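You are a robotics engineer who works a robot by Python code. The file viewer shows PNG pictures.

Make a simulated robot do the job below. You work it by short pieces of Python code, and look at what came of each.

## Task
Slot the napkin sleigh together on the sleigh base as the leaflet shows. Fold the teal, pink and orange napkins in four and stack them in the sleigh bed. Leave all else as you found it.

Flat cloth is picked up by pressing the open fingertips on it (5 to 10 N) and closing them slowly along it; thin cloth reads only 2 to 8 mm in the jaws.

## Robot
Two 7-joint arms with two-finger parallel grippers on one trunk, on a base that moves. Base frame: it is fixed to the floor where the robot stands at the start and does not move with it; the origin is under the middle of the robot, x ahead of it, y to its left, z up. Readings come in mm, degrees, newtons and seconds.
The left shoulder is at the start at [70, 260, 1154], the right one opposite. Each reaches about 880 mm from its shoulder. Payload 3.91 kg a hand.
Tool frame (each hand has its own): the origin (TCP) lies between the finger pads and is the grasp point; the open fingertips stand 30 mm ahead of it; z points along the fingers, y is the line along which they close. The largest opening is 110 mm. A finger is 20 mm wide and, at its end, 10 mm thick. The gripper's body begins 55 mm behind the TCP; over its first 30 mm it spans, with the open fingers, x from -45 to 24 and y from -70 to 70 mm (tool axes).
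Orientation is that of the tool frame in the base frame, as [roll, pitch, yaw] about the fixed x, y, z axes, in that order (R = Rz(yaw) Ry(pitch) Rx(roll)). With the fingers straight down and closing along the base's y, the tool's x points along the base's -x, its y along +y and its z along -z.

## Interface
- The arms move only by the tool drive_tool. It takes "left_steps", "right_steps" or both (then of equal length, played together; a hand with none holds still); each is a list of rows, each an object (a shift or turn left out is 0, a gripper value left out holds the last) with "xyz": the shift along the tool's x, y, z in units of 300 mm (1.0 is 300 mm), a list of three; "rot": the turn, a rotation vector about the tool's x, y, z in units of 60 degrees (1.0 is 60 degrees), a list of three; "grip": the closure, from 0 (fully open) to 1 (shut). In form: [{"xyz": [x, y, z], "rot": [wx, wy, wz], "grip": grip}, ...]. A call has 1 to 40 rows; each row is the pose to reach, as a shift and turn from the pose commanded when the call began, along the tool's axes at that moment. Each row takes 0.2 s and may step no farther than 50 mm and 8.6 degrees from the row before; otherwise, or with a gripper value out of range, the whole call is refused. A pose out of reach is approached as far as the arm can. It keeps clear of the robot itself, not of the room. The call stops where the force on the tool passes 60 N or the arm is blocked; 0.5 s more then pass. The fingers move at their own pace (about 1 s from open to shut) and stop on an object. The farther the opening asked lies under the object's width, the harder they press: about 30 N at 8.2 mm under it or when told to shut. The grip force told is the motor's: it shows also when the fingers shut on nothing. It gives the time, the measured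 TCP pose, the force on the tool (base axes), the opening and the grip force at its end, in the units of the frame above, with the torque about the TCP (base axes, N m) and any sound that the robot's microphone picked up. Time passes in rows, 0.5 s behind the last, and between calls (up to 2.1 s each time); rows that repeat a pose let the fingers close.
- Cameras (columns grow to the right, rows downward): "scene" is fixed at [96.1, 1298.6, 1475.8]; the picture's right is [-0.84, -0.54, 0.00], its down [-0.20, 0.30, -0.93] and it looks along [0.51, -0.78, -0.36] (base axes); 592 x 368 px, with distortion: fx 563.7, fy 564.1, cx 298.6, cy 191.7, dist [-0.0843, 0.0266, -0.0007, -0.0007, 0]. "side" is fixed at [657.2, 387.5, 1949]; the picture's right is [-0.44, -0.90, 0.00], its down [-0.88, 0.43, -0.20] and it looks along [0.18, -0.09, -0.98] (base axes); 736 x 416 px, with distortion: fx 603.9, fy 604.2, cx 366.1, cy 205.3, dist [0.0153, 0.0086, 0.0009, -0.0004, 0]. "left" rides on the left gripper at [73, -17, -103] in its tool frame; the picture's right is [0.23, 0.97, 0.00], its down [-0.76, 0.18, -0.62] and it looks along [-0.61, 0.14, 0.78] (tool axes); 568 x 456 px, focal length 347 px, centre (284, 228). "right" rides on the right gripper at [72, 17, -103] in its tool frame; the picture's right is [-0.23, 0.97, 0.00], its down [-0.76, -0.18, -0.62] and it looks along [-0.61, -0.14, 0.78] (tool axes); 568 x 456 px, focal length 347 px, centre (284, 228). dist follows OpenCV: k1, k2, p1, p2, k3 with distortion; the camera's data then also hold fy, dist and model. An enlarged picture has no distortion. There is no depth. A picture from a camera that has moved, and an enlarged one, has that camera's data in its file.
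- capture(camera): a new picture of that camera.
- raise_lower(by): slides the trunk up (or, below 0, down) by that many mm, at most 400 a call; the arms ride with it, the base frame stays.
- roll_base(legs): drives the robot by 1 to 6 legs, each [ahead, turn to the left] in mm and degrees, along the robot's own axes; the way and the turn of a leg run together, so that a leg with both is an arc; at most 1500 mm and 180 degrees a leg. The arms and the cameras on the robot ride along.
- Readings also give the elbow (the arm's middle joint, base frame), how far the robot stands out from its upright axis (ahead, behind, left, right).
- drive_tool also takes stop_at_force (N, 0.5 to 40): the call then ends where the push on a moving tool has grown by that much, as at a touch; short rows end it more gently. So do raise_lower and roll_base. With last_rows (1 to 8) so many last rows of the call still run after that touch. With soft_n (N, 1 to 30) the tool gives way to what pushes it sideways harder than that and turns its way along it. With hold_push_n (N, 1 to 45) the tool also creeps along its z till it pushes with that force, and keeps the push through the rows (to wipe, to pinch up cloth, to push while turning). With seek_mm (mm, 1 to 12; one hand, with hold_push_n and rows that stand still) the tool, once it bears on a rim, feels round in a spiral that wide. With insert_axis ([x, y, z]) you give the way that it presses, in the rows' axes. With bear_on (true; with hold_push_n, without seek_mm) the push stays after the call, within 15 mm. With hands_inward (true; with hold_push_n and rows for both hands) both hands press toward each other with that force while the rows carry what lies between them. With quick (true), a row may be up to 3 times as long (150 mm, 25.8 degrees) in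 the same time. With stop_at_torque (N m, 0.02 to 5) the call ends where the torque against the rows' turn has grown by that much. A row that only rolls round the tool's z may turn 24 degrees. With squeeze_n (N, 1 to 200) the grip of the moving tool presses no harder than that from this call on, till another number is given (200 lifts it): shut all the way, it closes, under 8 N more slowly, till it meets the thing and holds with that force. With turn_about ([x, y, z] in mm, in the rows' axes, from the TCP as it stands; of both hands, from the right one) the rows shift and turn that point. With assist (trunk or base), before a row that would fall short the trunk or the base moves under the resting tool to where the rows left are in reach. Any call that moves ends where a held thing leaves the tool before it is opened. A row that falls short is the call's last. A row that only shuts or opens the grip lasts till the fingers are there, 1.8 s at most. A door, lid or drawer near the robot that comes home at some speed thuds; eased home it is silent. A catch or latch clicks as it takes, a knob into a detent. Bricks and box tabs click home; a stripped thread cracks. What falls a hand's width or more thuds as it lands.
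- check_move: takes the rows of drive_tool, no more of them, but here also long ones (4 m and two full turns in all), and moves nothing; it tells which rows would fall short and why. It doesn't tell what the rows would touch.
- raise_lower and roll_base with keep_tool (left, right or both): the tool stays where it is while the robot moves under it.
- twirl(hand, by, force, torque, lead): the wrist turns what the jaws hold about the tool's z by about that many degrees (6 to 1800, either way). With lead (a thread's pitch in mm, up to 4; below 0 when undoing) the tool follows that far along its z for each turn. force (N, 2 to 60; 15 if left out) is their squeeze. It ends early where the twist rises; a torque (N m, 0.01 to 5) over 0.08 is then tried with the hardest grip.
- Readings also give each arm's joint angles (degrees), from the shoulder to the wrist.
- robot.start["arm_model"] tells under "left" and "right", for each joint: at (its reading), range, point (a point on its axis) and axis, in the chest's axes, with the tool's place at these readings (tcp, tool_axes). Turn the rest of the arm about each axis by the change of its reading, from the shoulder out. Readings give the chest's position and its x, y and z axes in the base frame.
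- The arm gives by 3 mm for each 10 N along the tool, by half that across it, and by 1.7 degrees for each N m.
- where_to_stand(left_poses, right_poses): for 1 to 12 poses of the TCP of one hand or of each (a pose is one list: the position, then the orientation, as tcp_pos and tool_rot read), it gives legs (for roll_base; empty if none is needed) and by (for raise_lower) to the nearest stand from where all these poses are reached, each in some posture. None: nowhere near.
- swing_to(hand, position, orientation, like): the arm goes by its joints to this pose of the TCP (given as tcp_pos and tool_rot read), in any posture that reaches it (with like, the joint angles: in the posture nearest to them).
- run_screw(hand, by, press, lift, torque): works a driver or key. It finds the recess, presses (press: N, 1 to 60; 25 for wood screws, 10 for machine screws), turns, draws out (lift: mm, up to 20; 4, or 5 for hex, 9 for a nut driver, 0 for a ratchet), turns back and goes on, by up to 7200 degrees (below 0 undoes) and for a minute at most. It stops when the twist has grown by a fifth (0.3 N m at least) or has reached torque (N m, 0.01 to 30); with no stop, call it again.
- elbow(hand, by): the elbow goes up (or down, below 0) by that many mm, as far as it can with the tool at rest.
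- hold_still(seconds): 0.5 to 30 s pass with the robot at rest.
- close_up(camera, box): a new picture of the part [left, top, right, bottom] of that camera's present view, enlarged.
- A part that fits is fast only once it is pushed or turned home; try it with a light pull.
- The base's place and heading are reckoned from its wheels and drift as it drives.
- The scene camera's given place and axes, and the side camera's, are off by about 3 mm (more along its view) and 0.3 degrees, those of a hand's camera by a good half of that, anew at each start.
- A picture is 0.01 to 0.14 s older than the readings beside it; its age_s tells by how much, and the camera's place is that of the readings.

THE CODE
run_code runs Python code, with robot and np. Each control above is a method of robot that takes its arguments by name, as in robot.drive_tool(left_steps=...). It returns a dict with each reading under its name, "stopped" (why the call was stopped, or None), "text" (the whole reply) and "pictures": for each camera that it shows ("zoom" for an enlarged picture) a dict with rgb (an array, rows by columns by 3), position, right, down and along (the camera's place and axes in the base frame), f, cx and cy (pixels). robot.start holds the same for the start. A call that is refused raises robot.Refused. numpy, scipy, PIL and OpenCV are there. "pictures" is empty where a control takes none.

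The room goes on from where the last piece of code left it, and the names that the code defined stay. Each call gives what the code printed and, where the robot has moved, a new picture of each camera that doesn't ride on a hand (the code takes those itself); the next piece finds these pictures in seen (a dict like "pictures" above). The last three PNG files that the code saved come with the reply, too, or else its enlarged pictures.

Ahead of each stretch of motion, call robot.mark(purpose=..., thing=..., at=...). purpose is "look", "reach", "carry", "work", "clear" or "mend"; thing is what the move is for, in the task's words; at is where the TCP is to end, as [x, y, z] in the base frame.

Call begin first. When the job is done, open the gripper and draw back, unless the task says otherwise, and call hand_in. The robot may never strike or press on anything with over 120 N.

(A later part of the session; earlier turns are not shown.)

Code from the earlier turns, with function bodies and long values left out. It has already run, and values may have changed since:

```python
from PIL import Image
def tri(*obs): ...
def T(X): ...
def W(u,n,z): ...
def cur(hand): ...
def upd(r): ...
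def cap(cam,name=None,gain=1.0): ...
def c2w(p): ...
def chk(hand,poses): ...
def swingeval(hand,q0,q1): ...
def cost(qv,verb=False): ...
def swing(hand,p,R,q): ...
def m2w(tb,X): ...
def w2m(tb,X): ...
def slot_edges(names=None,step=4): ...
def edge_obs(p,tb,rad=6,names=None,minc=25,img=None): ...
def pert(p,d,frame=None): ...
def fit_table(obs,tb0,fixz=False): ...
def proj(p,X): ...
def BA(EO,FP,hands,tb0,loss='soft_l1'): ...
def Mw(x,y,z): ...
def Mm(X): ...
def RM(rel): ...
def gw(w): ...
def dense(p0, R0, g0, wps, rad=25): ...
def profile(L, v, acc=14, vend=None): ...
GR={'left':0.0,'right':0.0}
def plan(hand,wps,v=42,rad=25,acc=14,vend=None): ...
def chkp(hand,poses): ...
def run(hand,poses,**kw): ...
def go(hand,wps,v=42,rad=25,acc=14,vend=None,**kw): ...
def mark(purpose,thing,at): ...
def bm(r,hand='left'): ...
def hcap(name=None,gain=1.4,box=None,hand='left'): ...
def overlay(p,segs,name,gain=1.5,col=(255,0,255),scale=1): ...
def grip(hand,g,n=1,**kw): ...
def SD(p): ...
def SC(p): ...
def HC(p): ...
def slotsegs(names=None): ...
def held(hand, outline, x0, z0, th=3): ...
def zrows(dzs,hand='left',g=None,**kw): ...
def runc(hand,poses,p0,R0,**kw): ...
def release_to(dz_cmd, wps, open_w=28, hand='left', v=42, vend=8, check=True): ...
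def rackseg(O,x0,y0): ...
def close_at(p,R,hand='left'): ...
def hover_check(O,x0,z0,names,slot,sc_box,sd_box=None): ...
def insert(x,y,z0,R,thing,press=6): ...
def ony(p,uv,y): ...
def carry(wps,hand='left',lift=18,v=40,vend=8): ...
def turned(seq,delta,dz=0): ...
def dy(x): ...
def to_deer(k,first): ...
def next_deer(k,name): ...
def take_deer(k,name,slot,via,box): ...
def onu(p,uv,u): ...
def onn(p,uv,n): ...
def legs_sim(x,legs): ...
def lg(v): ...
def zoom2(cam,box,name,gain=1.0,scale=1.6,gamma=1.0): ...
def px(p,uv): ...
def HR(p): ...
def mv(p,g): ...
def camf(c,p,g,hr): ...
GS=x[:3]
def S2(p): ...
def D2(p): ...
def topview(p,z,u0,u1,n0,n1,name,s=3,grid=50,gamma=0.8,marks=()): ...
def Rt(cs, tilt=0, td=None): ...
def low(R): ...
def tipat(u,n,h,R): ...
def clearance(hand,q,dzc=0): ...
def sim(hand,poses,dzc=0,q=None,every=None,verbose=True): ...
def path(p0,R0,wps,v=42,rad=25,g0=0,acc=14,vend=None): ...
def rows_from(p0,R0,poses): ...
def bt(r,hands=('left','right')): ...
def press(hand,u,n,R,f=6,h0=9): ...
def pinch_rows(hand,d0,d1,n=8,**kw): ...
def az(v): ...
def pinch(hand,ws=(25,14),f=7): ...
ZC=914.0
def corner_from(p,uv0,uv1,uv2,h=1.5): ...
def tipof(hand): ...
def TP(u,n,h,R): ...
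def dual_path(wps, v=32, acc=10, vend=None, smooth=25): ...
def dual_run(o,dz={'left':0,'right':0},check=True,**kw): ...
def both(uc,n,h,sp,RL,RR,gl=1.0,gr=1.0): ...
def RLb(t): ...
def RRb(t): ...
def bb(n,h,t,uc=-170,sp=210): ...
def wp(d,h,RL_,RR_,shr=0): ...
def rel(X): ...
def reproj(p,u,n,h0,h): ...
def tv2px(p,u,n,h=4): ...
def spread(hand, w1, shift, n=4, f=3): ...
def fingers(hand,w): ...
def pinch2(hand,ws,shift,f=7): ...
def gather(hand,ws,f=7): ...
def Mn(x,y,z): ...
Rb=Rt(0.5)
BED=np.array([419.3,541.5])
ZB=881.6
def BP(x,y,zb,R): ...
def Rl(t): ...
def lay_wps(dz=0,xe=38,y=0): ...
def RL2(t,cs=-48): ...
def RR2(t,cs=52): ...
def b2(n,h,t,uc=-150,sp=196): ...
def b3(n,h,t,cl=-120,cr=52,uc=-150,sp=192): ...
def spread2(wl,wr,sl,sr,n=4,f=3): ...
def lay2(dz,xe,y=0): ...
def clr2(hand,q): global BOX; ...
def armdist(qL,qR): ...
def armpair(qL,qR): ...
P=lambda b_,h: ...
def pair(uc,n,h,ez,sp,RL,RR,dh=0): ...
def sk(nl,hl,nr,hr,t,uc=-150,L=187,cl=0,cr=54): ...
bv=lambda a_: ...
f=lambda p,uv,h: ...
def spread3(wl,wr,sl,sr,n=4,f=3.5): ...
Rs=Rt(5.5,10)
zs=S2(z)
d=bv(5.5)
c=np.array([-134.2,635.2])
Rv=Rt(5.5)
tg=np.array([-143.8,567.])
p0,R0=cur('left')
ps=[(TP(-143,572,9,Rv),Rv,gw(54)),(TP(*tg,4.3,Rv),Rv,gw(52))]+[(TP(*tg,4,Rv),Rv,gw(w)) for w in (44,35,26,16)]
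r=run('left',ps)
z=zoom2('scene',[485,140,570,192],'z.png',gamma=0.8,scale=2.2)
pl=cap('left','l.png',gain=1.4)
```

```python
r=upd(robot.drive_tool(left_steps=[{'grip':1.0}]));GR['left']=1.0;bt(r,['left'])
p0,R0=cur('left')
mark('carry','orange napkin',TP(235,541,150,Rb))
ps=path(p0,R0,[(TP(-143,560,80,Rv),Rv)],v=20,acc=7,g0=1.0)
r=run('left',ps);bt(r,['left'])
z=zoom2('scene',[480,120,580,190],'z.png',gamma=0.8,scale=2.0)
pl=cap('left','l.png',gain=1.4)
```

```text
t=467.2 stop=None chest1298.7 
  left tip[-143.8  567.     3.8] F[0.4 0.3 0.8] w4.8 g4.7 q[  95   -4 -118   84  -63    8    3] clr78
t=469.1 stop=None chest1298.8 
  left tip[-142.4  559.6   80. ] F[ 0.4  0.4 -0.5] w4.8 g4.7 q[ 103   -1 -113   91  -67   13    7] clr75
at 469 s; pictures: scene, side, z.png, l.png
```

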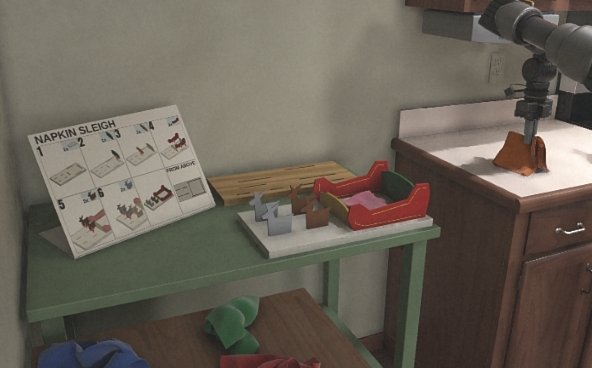

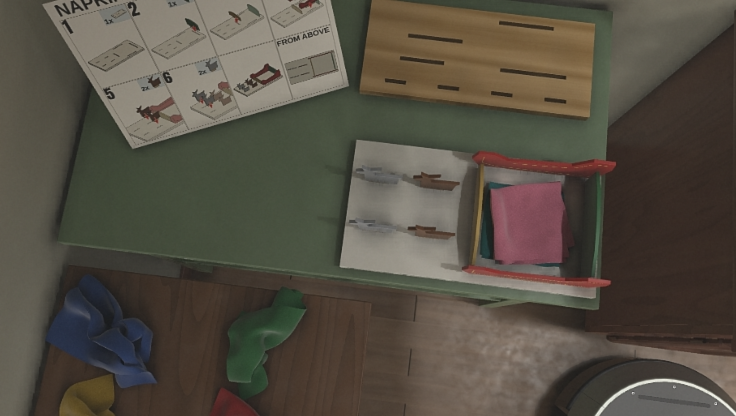

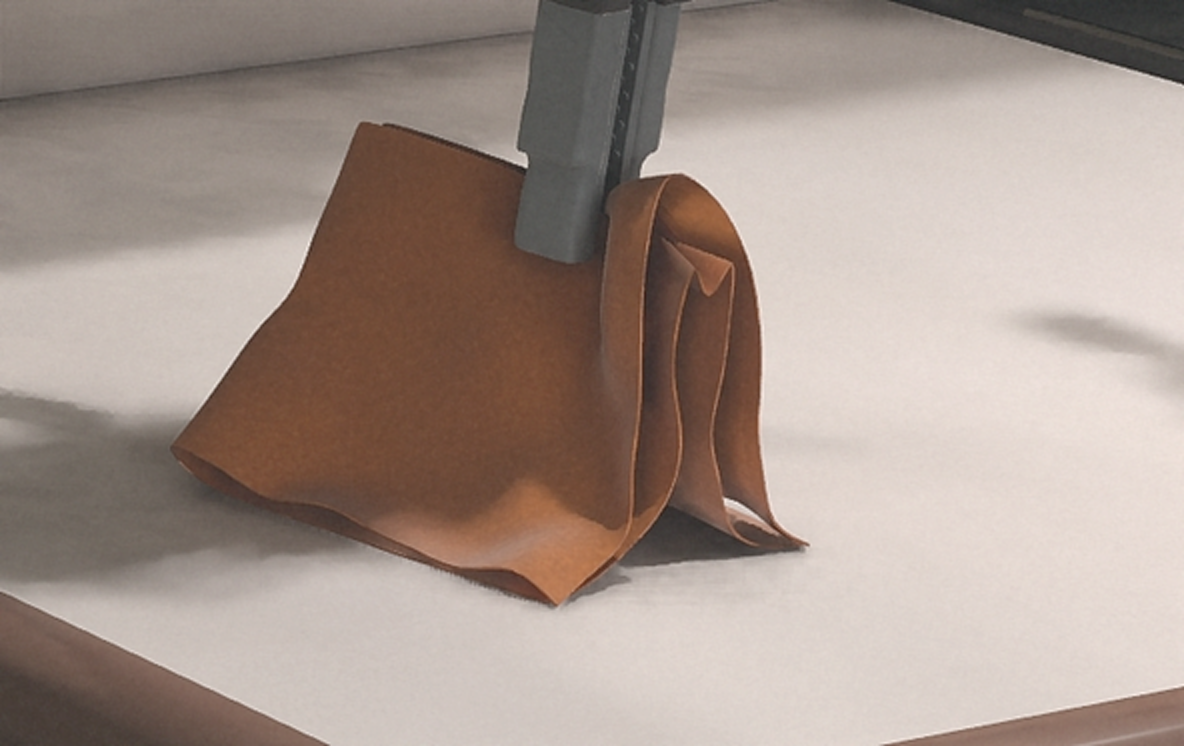

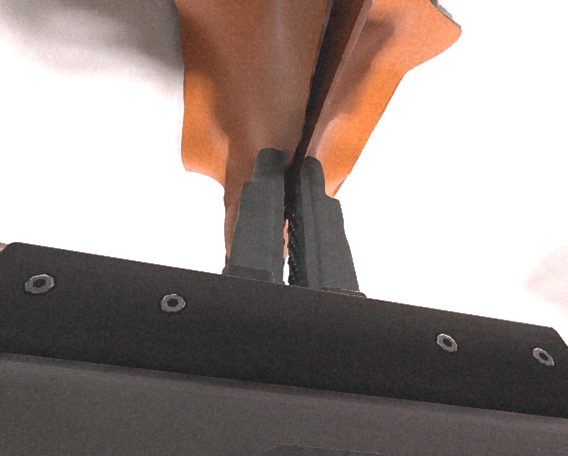

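```python
p0,R0=cur('left')
tg=(235,532,150)
ps=path(p0,R0,[(TP(-138,545,150,Rv),Rv),(TP(-40,532,160,Rt(4)),Rt(4)),(TP(*tg,Rb),Rb)],v=28,acc=7,rad=45,g0=1.0)
print(len(ps));sim('left',ps);t=chkp('left',ps);print(t[:200])
if 'every row' in t:
    r=run('left',ps);bt(r,['left'])
    pl=cap('left','l0.png')
    z=zoom2('scene',[370,100,490,195],'z.png',gamma=0.6,scale=2.0)
    z2=zoom2('side',[620,160,736,290],'z2.png',gamma=0.6)
```

```text
20
left end [ 126.   48. -135.  112.  -66.   15.  -31.] max err 0.0 min clear 67
every row is in reach
t=473.5 stop=None chest1299.3 
  left tip[235.5 533.1 149.3] F[ 0.2  0.2 -0.3] w4.8 g4.5 q[ 118   52 -121  112  -76   13  -33] clr192
at 474 s; pictures: scene, side, l0.png, z.png, z2.png
```

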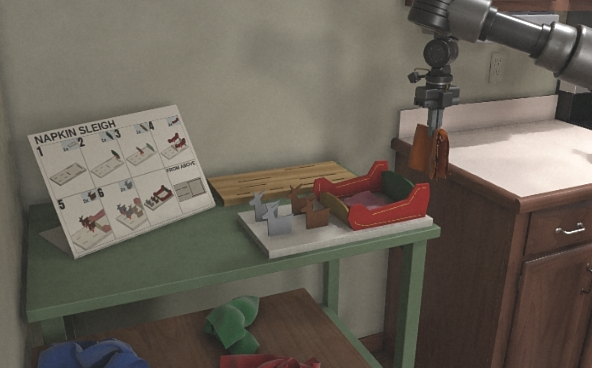

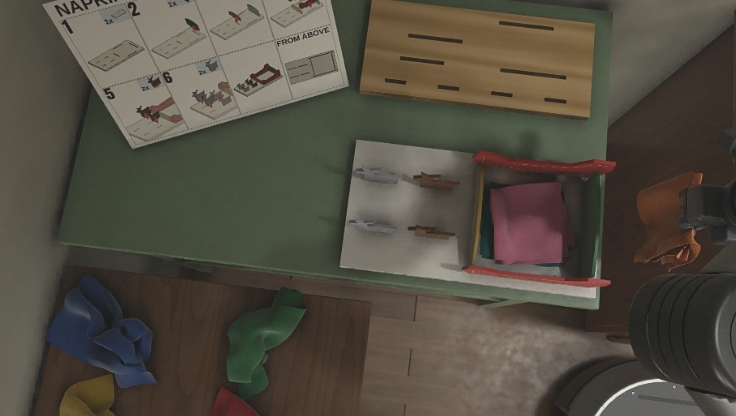

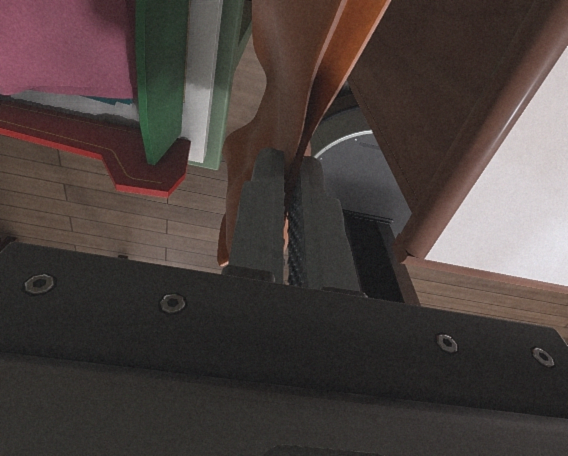

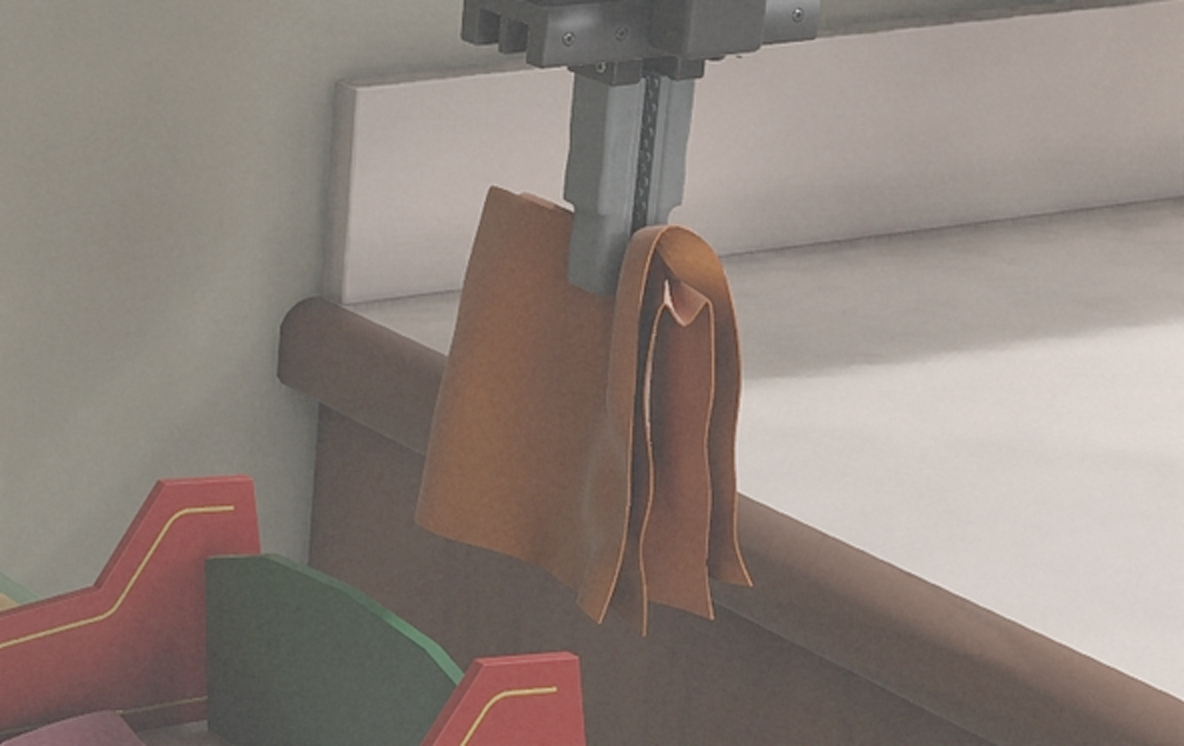

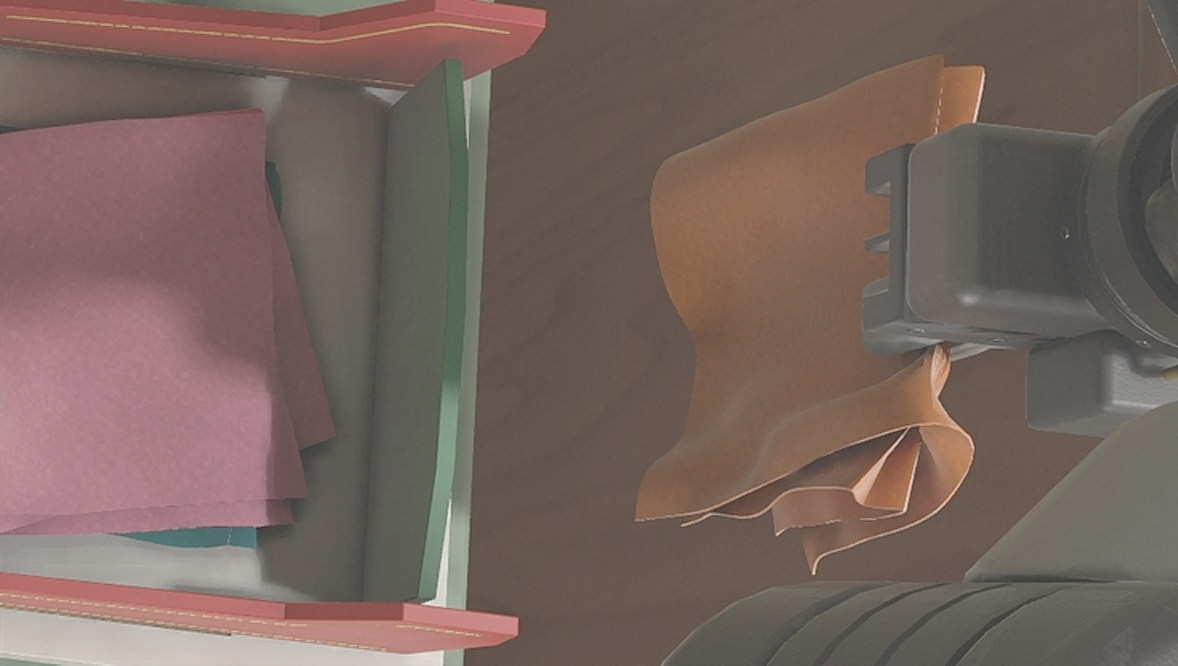

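```python
zs=S2(z);zs['sc']=z['sc']
zd=D2(z2);zd['sc']=z2['sc']
for nm,a_,b_ in [('far bottom',(416,523),(660,165)),('far top',(490,187),(942,56)),('near bottom front',(600,622),(636,520)),('near b2',(644,634),(683,525)),('near b3',(712,618),(777,535)),('near bottom rear',(751,585),(815,573))]:
    X,e_=tri((zs,px(z,a_)),(zd,px(z2,b_)));print(nm,np.round(T(X)-[0,0,ZC],1),e_)
```

```text
far bottom [270.6 592.3  48.9] [0.6, 0.6]
far top [242.8 601.9 167.8] [0.2, 0.2]
near bottom front [274.7 475.1  51.6] [0.2, 0.2]
near b2 [256.  476.4  44. ] [0.9, 0.9]
near b3 [227.2 477.1  45.5] [0.5, 0.5]
near bottom rear [222.5 464.2  61.1] [0.3, 0.3]
at 474 s; pictures: none, as the robot has not moved
```

```python
p0,R0=cur('left')
ps=path(p0,R0,lay2(12,34,y=-12),v=18,acc=6,rad=20,g0=1.0)
t=chkp('left',ps);print(t[:300])
if 'every row' in t:
    mark('carry','orange napkin',ps[-1][0])
    r=run('left',ps);bt(r,['left'])
    pl=cap('left')
    topview(HC(pl),ZB+16,310,530,430,650,'t.png',s=4,grid=20,gamma=0.55)
    z=zoom2('scene',[300,140,445,240],'z.png',gamma=0.7)
    z2=zoom2('side',[460,140,625,300],'z2.png',gamma=0.7)
```

```text
every row is in reach
t=479.2 stop=None chest1299.4 
  left tip[453.6 529.2  -2.9] F[ 0.2  0.6 -0.2] w4.8 g4.4 q[  92   63 -123   60  -63   31  -89] clr443
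at 479 s; pictures: scene, side, t.png, z.png, z2.png
```

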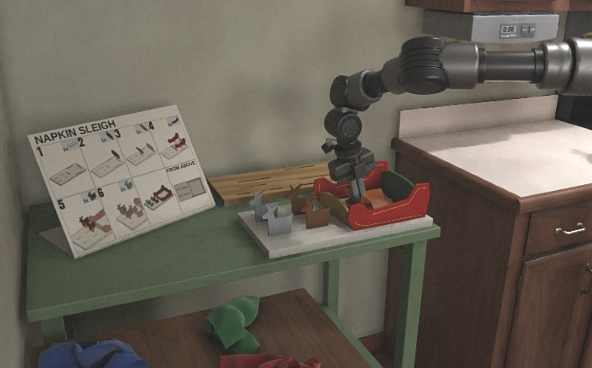

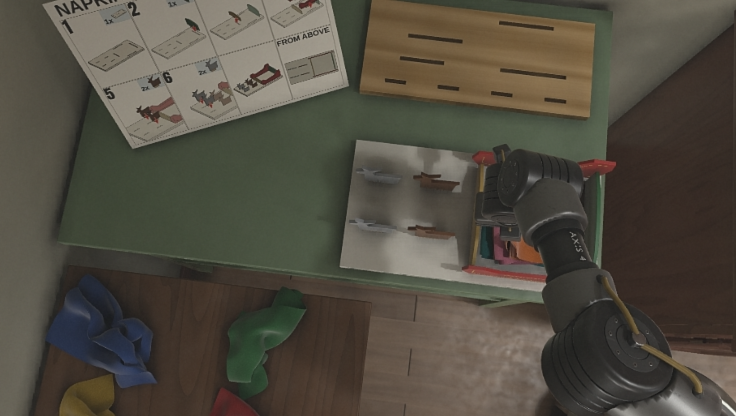

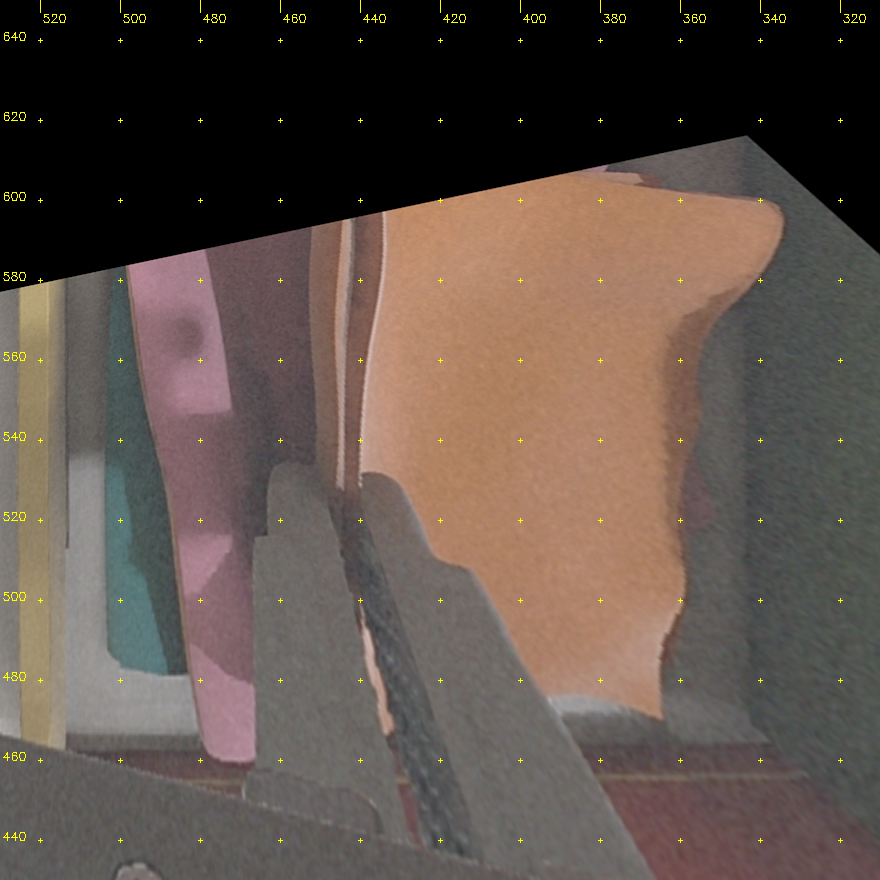

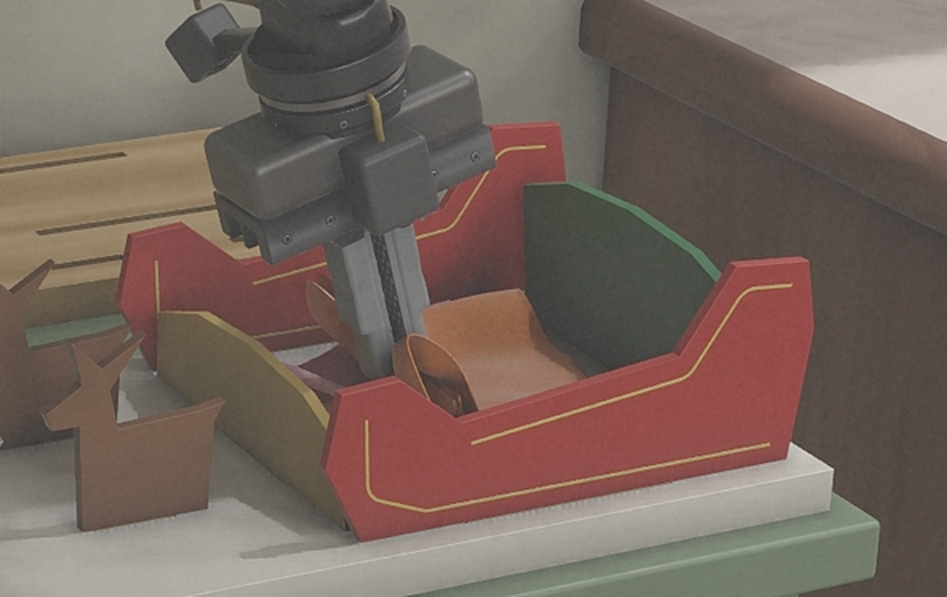

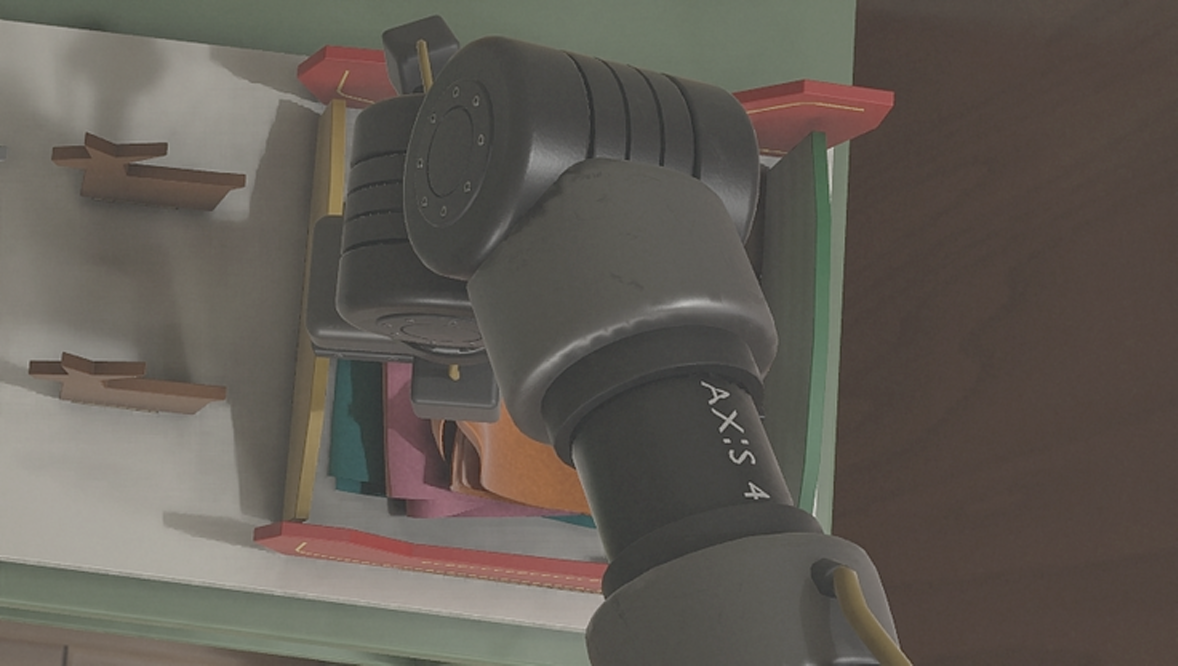

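```python
p0,R0=cur('left')
mark('clear','orange napkin',BP(15,20,190,Rl(0)))
y=-12
ps=[(BP(36,y,29,Rl(19)),Rl(19),1.0),(BP(38,y,28,Rl(22)),Rl(22),1.0),
    (BP(39,y,28,Rl(22)),Rl(22),gw(16)),(BP(41,y,29,Rl(21)),Rl(21),gw(28)),(BP(44,y,32,Rl(19)),Rl(19),gw(36)),(BP(46,y,39,Rl(16)),Rl(16),gw(36))]
ps+=path(ps[-1][0],Rl(16),[(BP(52,y,80,Rl(11)),Rl(11),gw(44)),(BP(15,20,190,Rl(0)),Rl(0),gw(100))],v=30,acc=8,g0=gw(36))
t=chkp('left',ps);print(t[:200])
r=run('left',ps);bt(r,['left'])
pl=cap('left')
topview(HC(pl),ZB+18,310,530,430,650,'t.png',s=4,grid=20,gamma=0.55)
z=zoom2('scene',[300,140,445,240],'z.png',gamma=0.7)
z2=zoom2('side',[470,165,600,285],'z2.png',gamma=0.55)
```

```text
every row is in reach
t=482.9 stop=None chest1298.3 
  left tip[434.6 561.7 157.4] F[ 0.4  0.3 -0.4] w100.9 g0.0 q[ 120   58 -129   74  -81   18  -78] clr332
at 483 s; pictures: scene, side, t.png, z.png, z2.png
```

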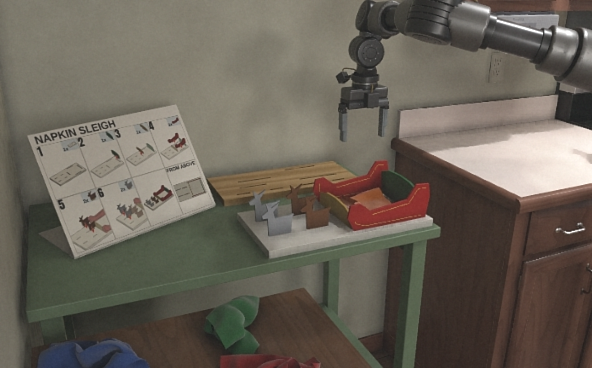

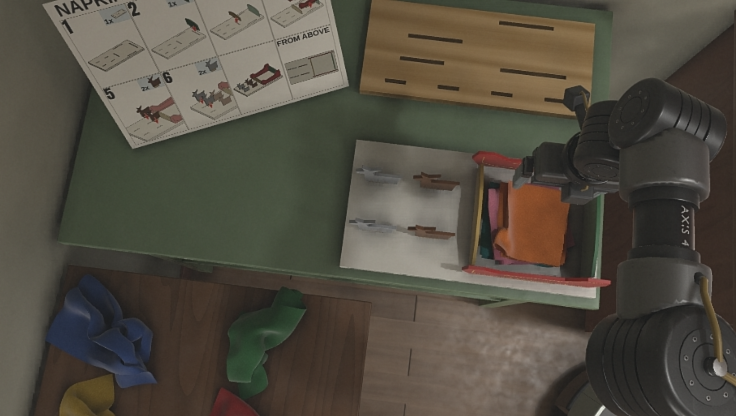

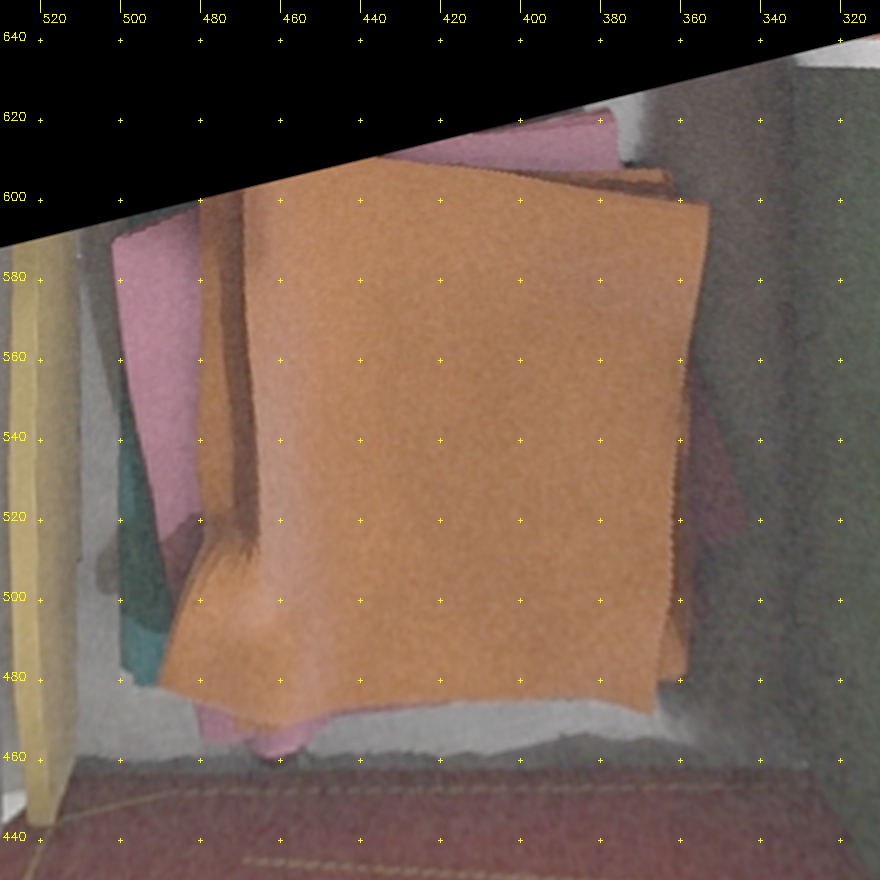

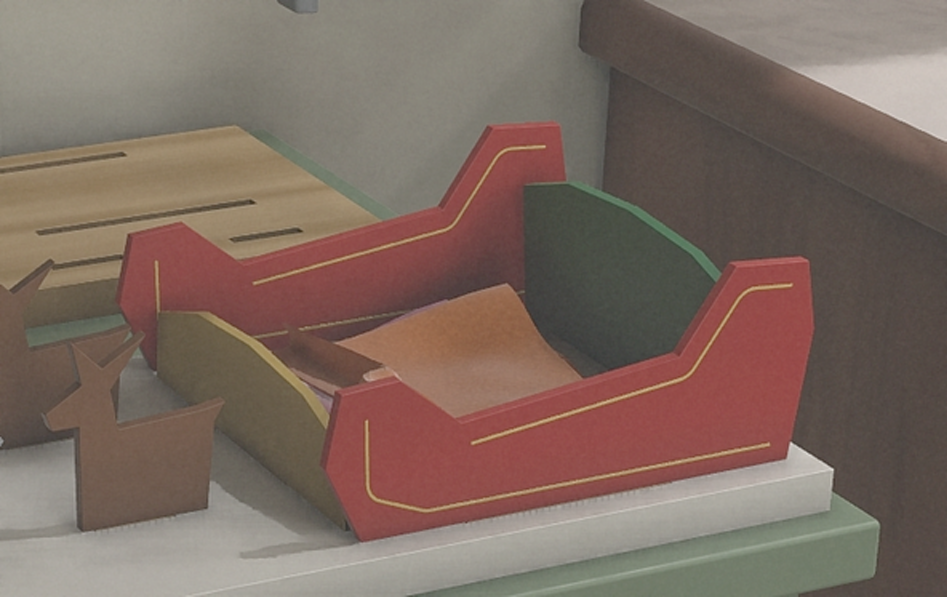

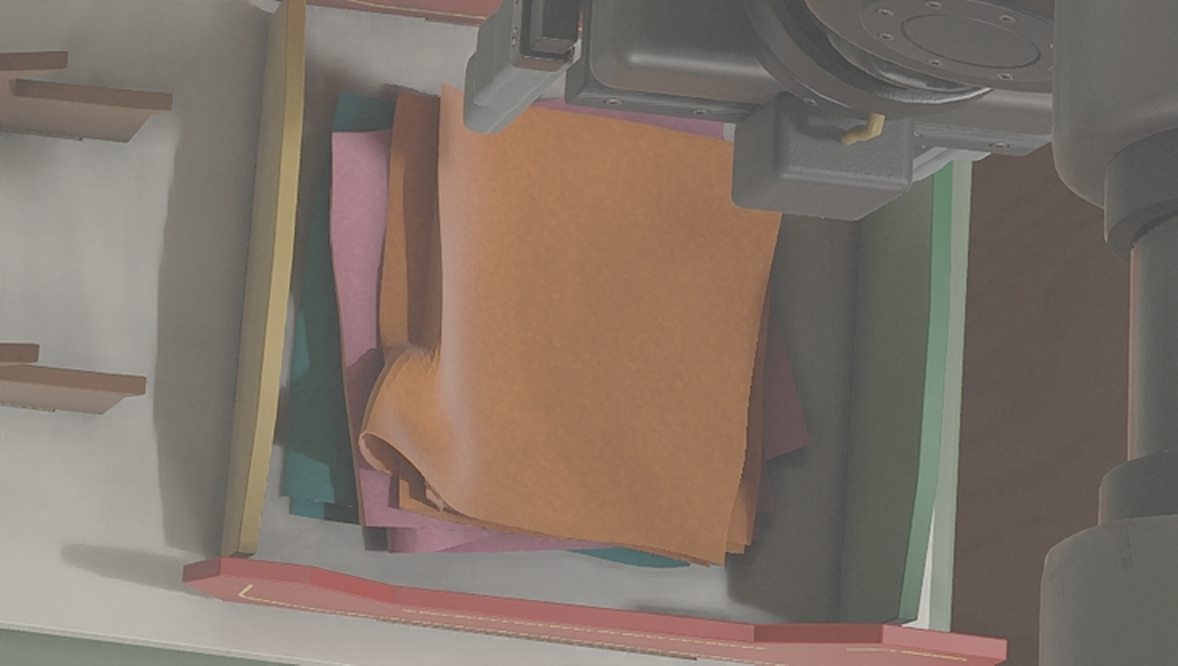

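```python
z=zoom2('scene',[332,180,392,218],'z.png',gamma=0.55,scale=2.0)
zl=zoom2('left',[190,0,400,190],'z1.png',gamma=0.55,scale=1.8)
```

```text
at 483 s; pictures: z.png, z1.png
```

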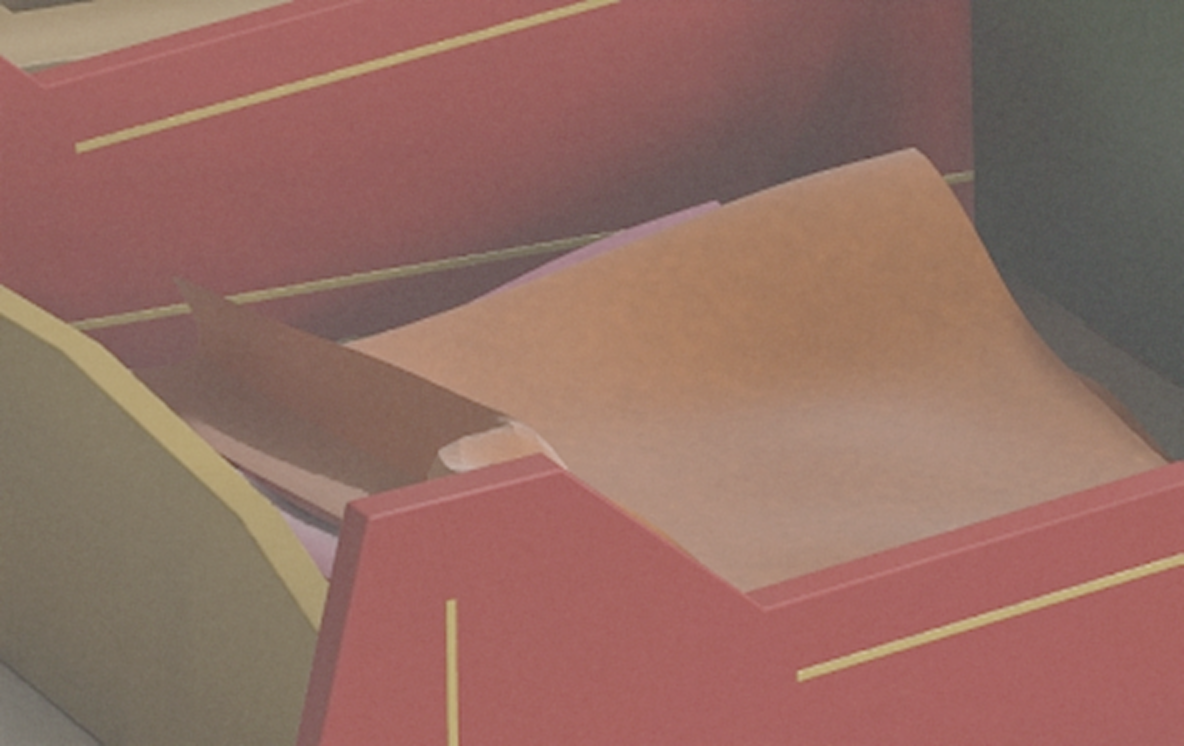

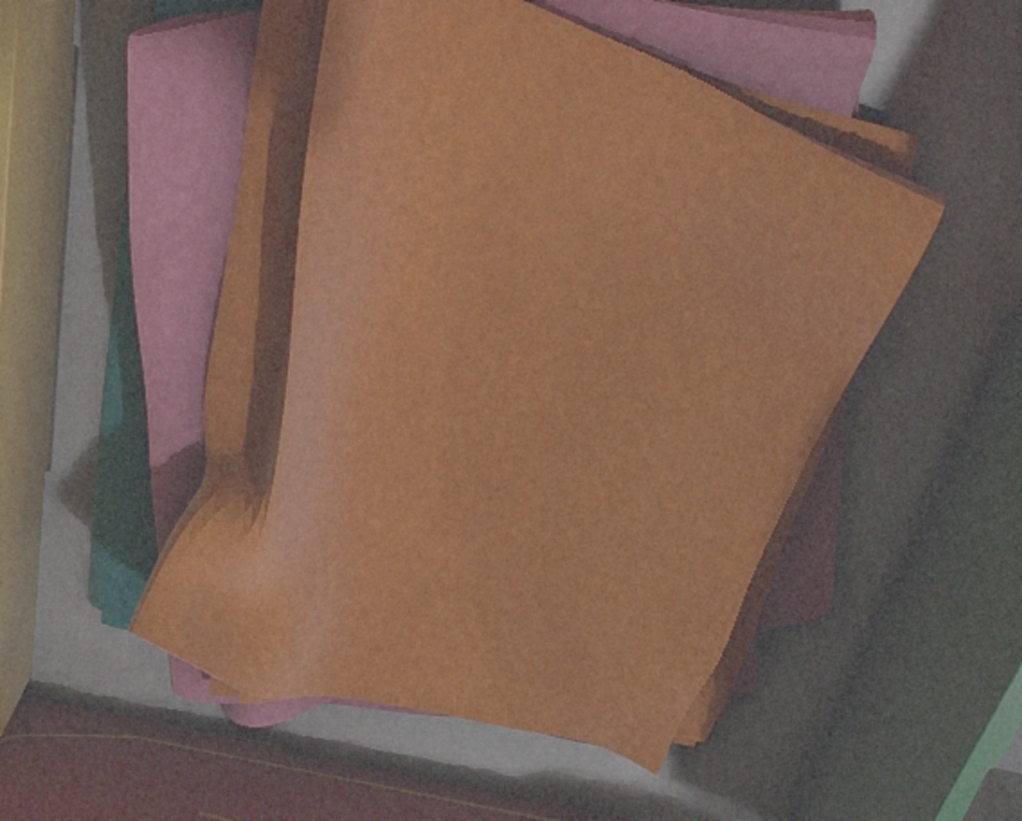

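```python
GS2=np.array([GS[0]-7,GS[1]+8.5,GS[2]])
zs=mv(SC(z),GS2);zs['sc']=z['sc'];zd=mv(SD(z2),GS2);zd['sc']=z2['sc'];zh=HC(zl);zh['sc']=zl['sc']
def show(nm,*obs):
    X,e_=tri(*obs);print(nm,np.round(T(X)-[BED[0],BED[1],ZB],1),e_)
show('crest far',(zs,px(z,(177,277))),(zd,px(z2,(443,85))))
show('crest near',(zs,px(z,(510,420))),(zd,px(z2,(437,357))),(zh,px(zl,(268,510))))
show('puff tip',(zd,px(z2,(360,440))),(zh,px(zl,(132,630))))
show('far rear corner',(zs,px(z,(915,150))),(zh,px(zl,(944,205))))
show('near rear corner',(zd,px(z2,(722,565))),(zh,px(zl,(657,772))))
show('pink fold corner',(zd,px(z2,(333,132))),(zh,px(zl,(130,36))))
show('teal corner',(zd,px(z2,(291,515))),(zh,px(zl,(103,622))))
```

```text
crest far [49.2 66.7 27. ] [0.0, 0.0]
crest near [ 45.5 -22.   38.4] [0.9, 1.3, 1.1]
puff tip [ 67.6 -52.3  39.3] [0.1, 0.1]
far rear corner [-62.3  58.4  31.9] [0.4, 0.4]
near rear corner [-53.9 -72.6  13.2] [0.4, 0.4]
pink fold corner [81.5 48.4 21. ] [0.0, 0.0]
teal corner [ 79.4 -72.8  -1.2] [0.1, 0.1]
at 483 s; pictures: none, as the robot has not moved
```

```python
Rq=Rt(90);yc=-8
p0,R0=cur('left')
ps=path(p0,R0,[(BP(36,yc,85,Rt(78)),Rt(78),gw(56)),(BP(43,yc,48,Rq),Rq,gw(56)),(BP(53,yc,28,Rq),Rq,gw(56))],v=40,acc=10,rad=12,g0=GR['left'],vend=8)
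ps2=[(BP(55,yc,zb,Rq),Rq,gw(56)) for zb in (24,20,16,12,8,4)]
print(len(ps));sim('left',ps+ps2);t=chkp('left',ps+ps2);print(t[:200])
if 'every row' in t:
    mark('work','orange napkin',ps2[-2][0])
    r=run('left',ps);bt(r,['left'])
    r=run('left',ps2,stop_at_force=6);bt(r,['left'])
    z=zoom2('scene',[300,140,445,240],'z.png',gamma=0.7)
    pl=cap('left','l.png',gain=1.5)
```

```text
17
left end [  92.   62. -125.   68.  -60.   13.    9.] max err 0.0 min clear 333
every row is in reach
t=486.8 stop=None chest1296.5 
  left tip[472.8 533.6  -4.6] F[0.3 0.4 0. ] w54.9 g0.0 q[  94   64 -120   69  -66   11    7] clr413
t=488.8 stop=stopped in row 6 (left hand): the force on the tool changed by as much as was asked; the commanded pose now lies on the row's line, as far along as the tool got chest1296.5 {'stopped in row 6 (left hand)': "the force on the tool changed by as much as was asked; the commanded pose now lies on the row's line, as far along as the tool got"}
  left tip[473.8 533.7 -23.7] F[0.7 0.1 2.8] w54.9 g0.3 q[  91   63 -120   68  -63   10    8] clr417
at 489 s; pictures: scene, side, z.png, l.png
```

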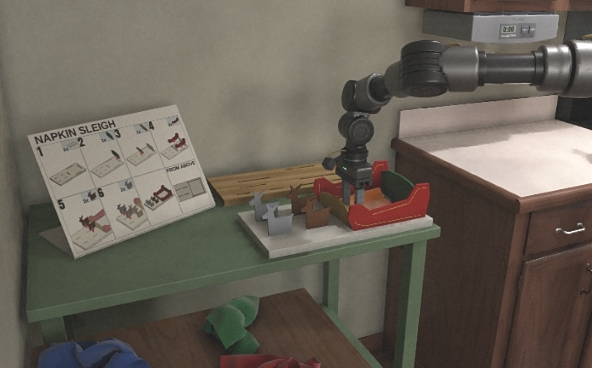

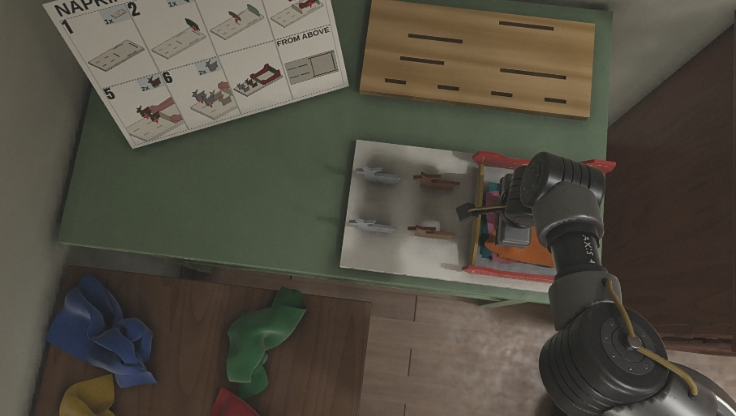

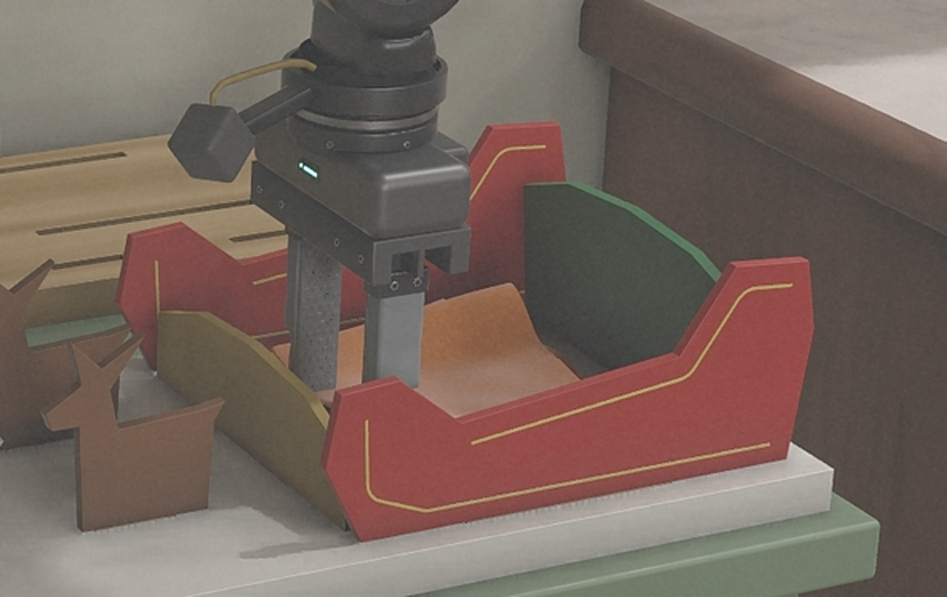

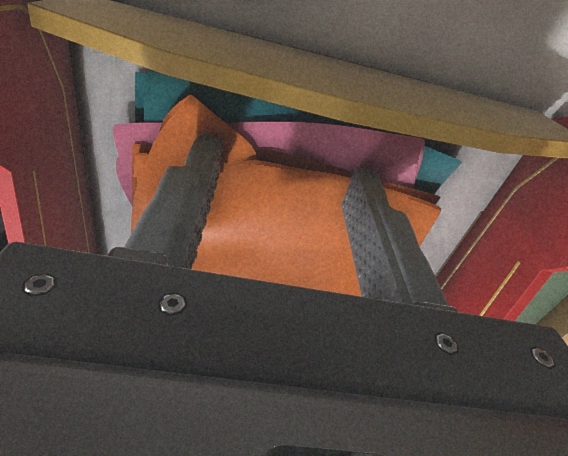

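```python
p0,R0=cur('left')
Rz_=Rt(70);end=TP(215,450,230,Rz_)
ps=path(p0,R0,[(BP(55,yc,135,Rq),Rq,gw(56)),(end,Rz_,0.0)],v=36,acc=8,rad=45,g0=GR['left'])
sim('left',ps);t=chkp('left',ps);print(len(ps),t[:200])
if 'every row' in t:
    mark('clear','orange napkin',end)
    r=run('left',ps);bt(r)
    z=zoom2('scene',[225,140,445,265],'z.png',gamma=0.7,scale=2.0)
    z2=zoom2('side',[335,130,625,310],'z2.png',gamma=0.6)
    z3=zoom2('side',[470,165,600,285],'z3.png',gamma=0.55)
```

```text
left end [ 138.   54. -124.  131.  -78.   24.   50.] max err 0.0 min clear 218
16 every row is in reach
t=492.5 stop=None chest1296.8 
  left tip[216.3 449.6 229.7] F[ 0.4  0.6 -0.3] w109.8 g0.1 q[ 140   54 -127  131  -76   24   50] clr219
  right tip[-429.9  471.3  200.2] F[-0.3 -0.4 -0.2] w79.6 g0.0 q[ 127   42 -117  131  -72   20  -24] clr116
at 492 s; pictures: scene, side, z.png, z2.png, z3.png
```

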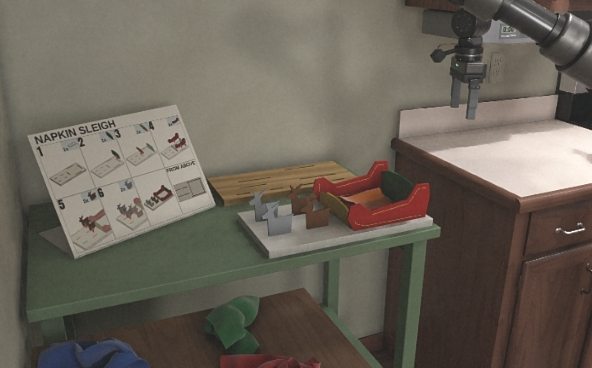

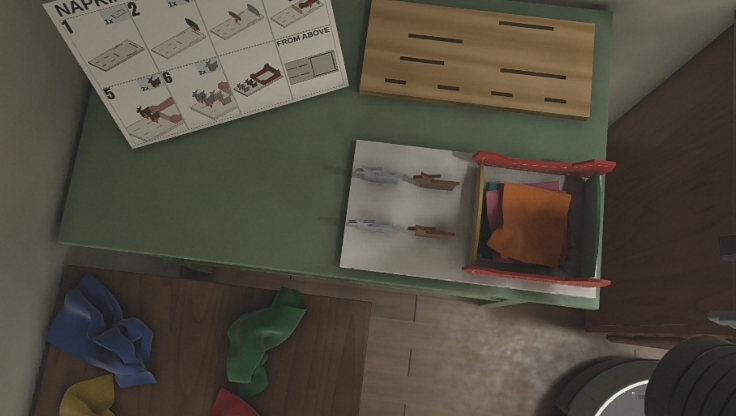

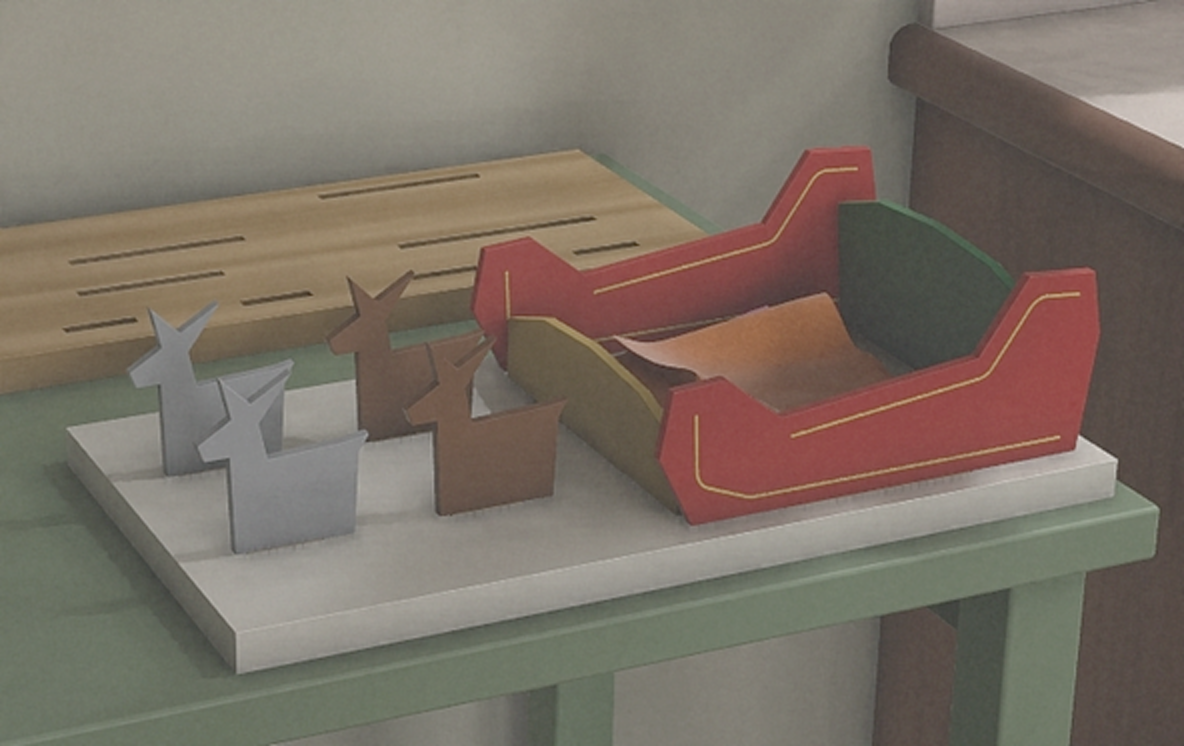

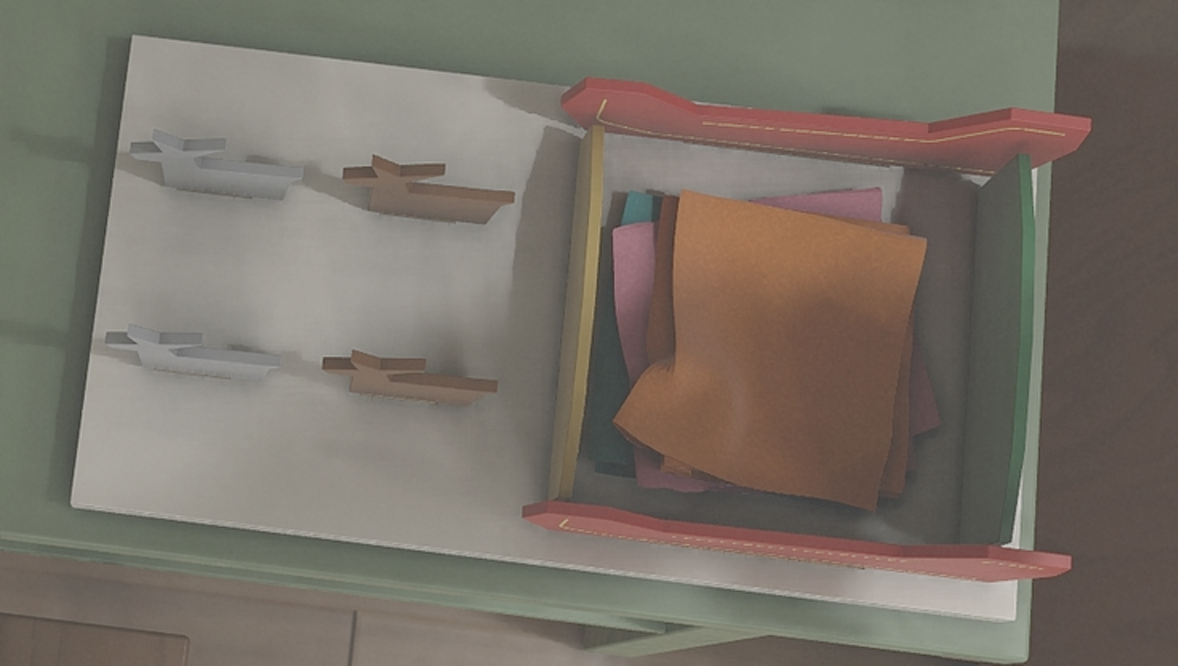

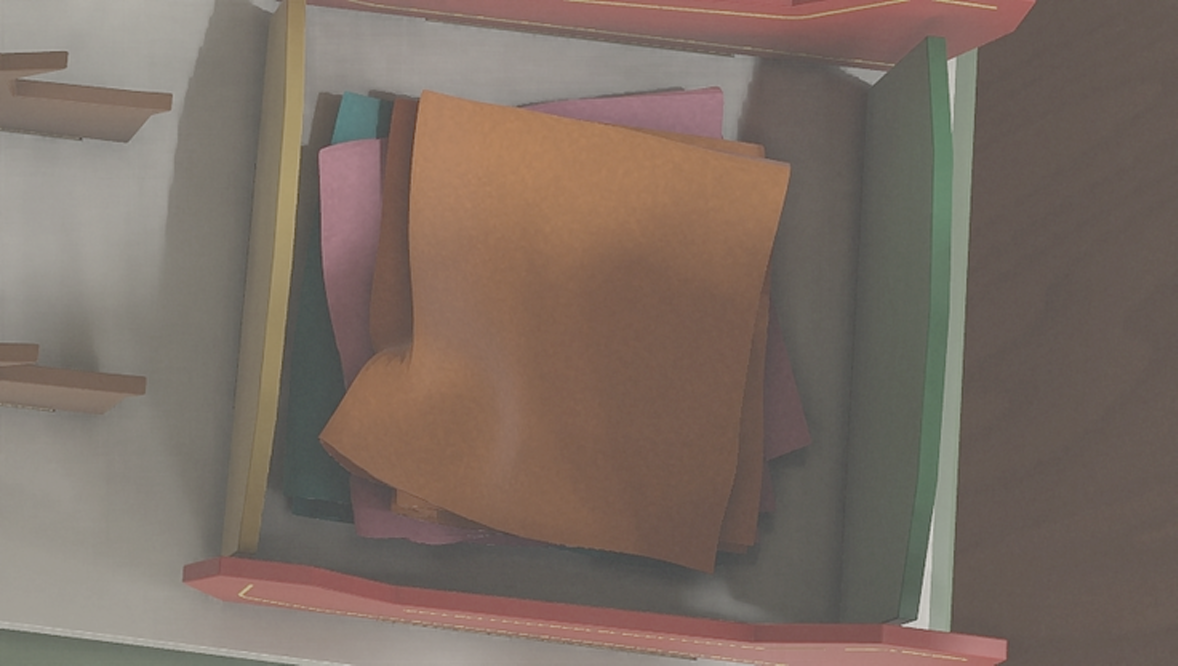

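```python
s0=np.asarray(robot.start['pictures']['side']['rgb']);s1=np.asarray(cap('side')['rgb'])
c0_=np.asarray(robot.start['pictures']['scene']['rgb']);c1_=np.asarray(cap('scene')['rgb'])
Image.fromarray(np.vstack([s0,s1]).astype('uint8')).save('cmp_side.png')
Image.fromarray(np.hstack([c0_,c1_]).astype('uint8')).save('cmp_scene.png')
zf=zoom2('scene',[20,95,225,265],'leaf.png',gamma=0.8,scale=2.2)
```

```text
at 492 s; pictures: cmp_side.png, cmp_scene.png, leaf.png
```

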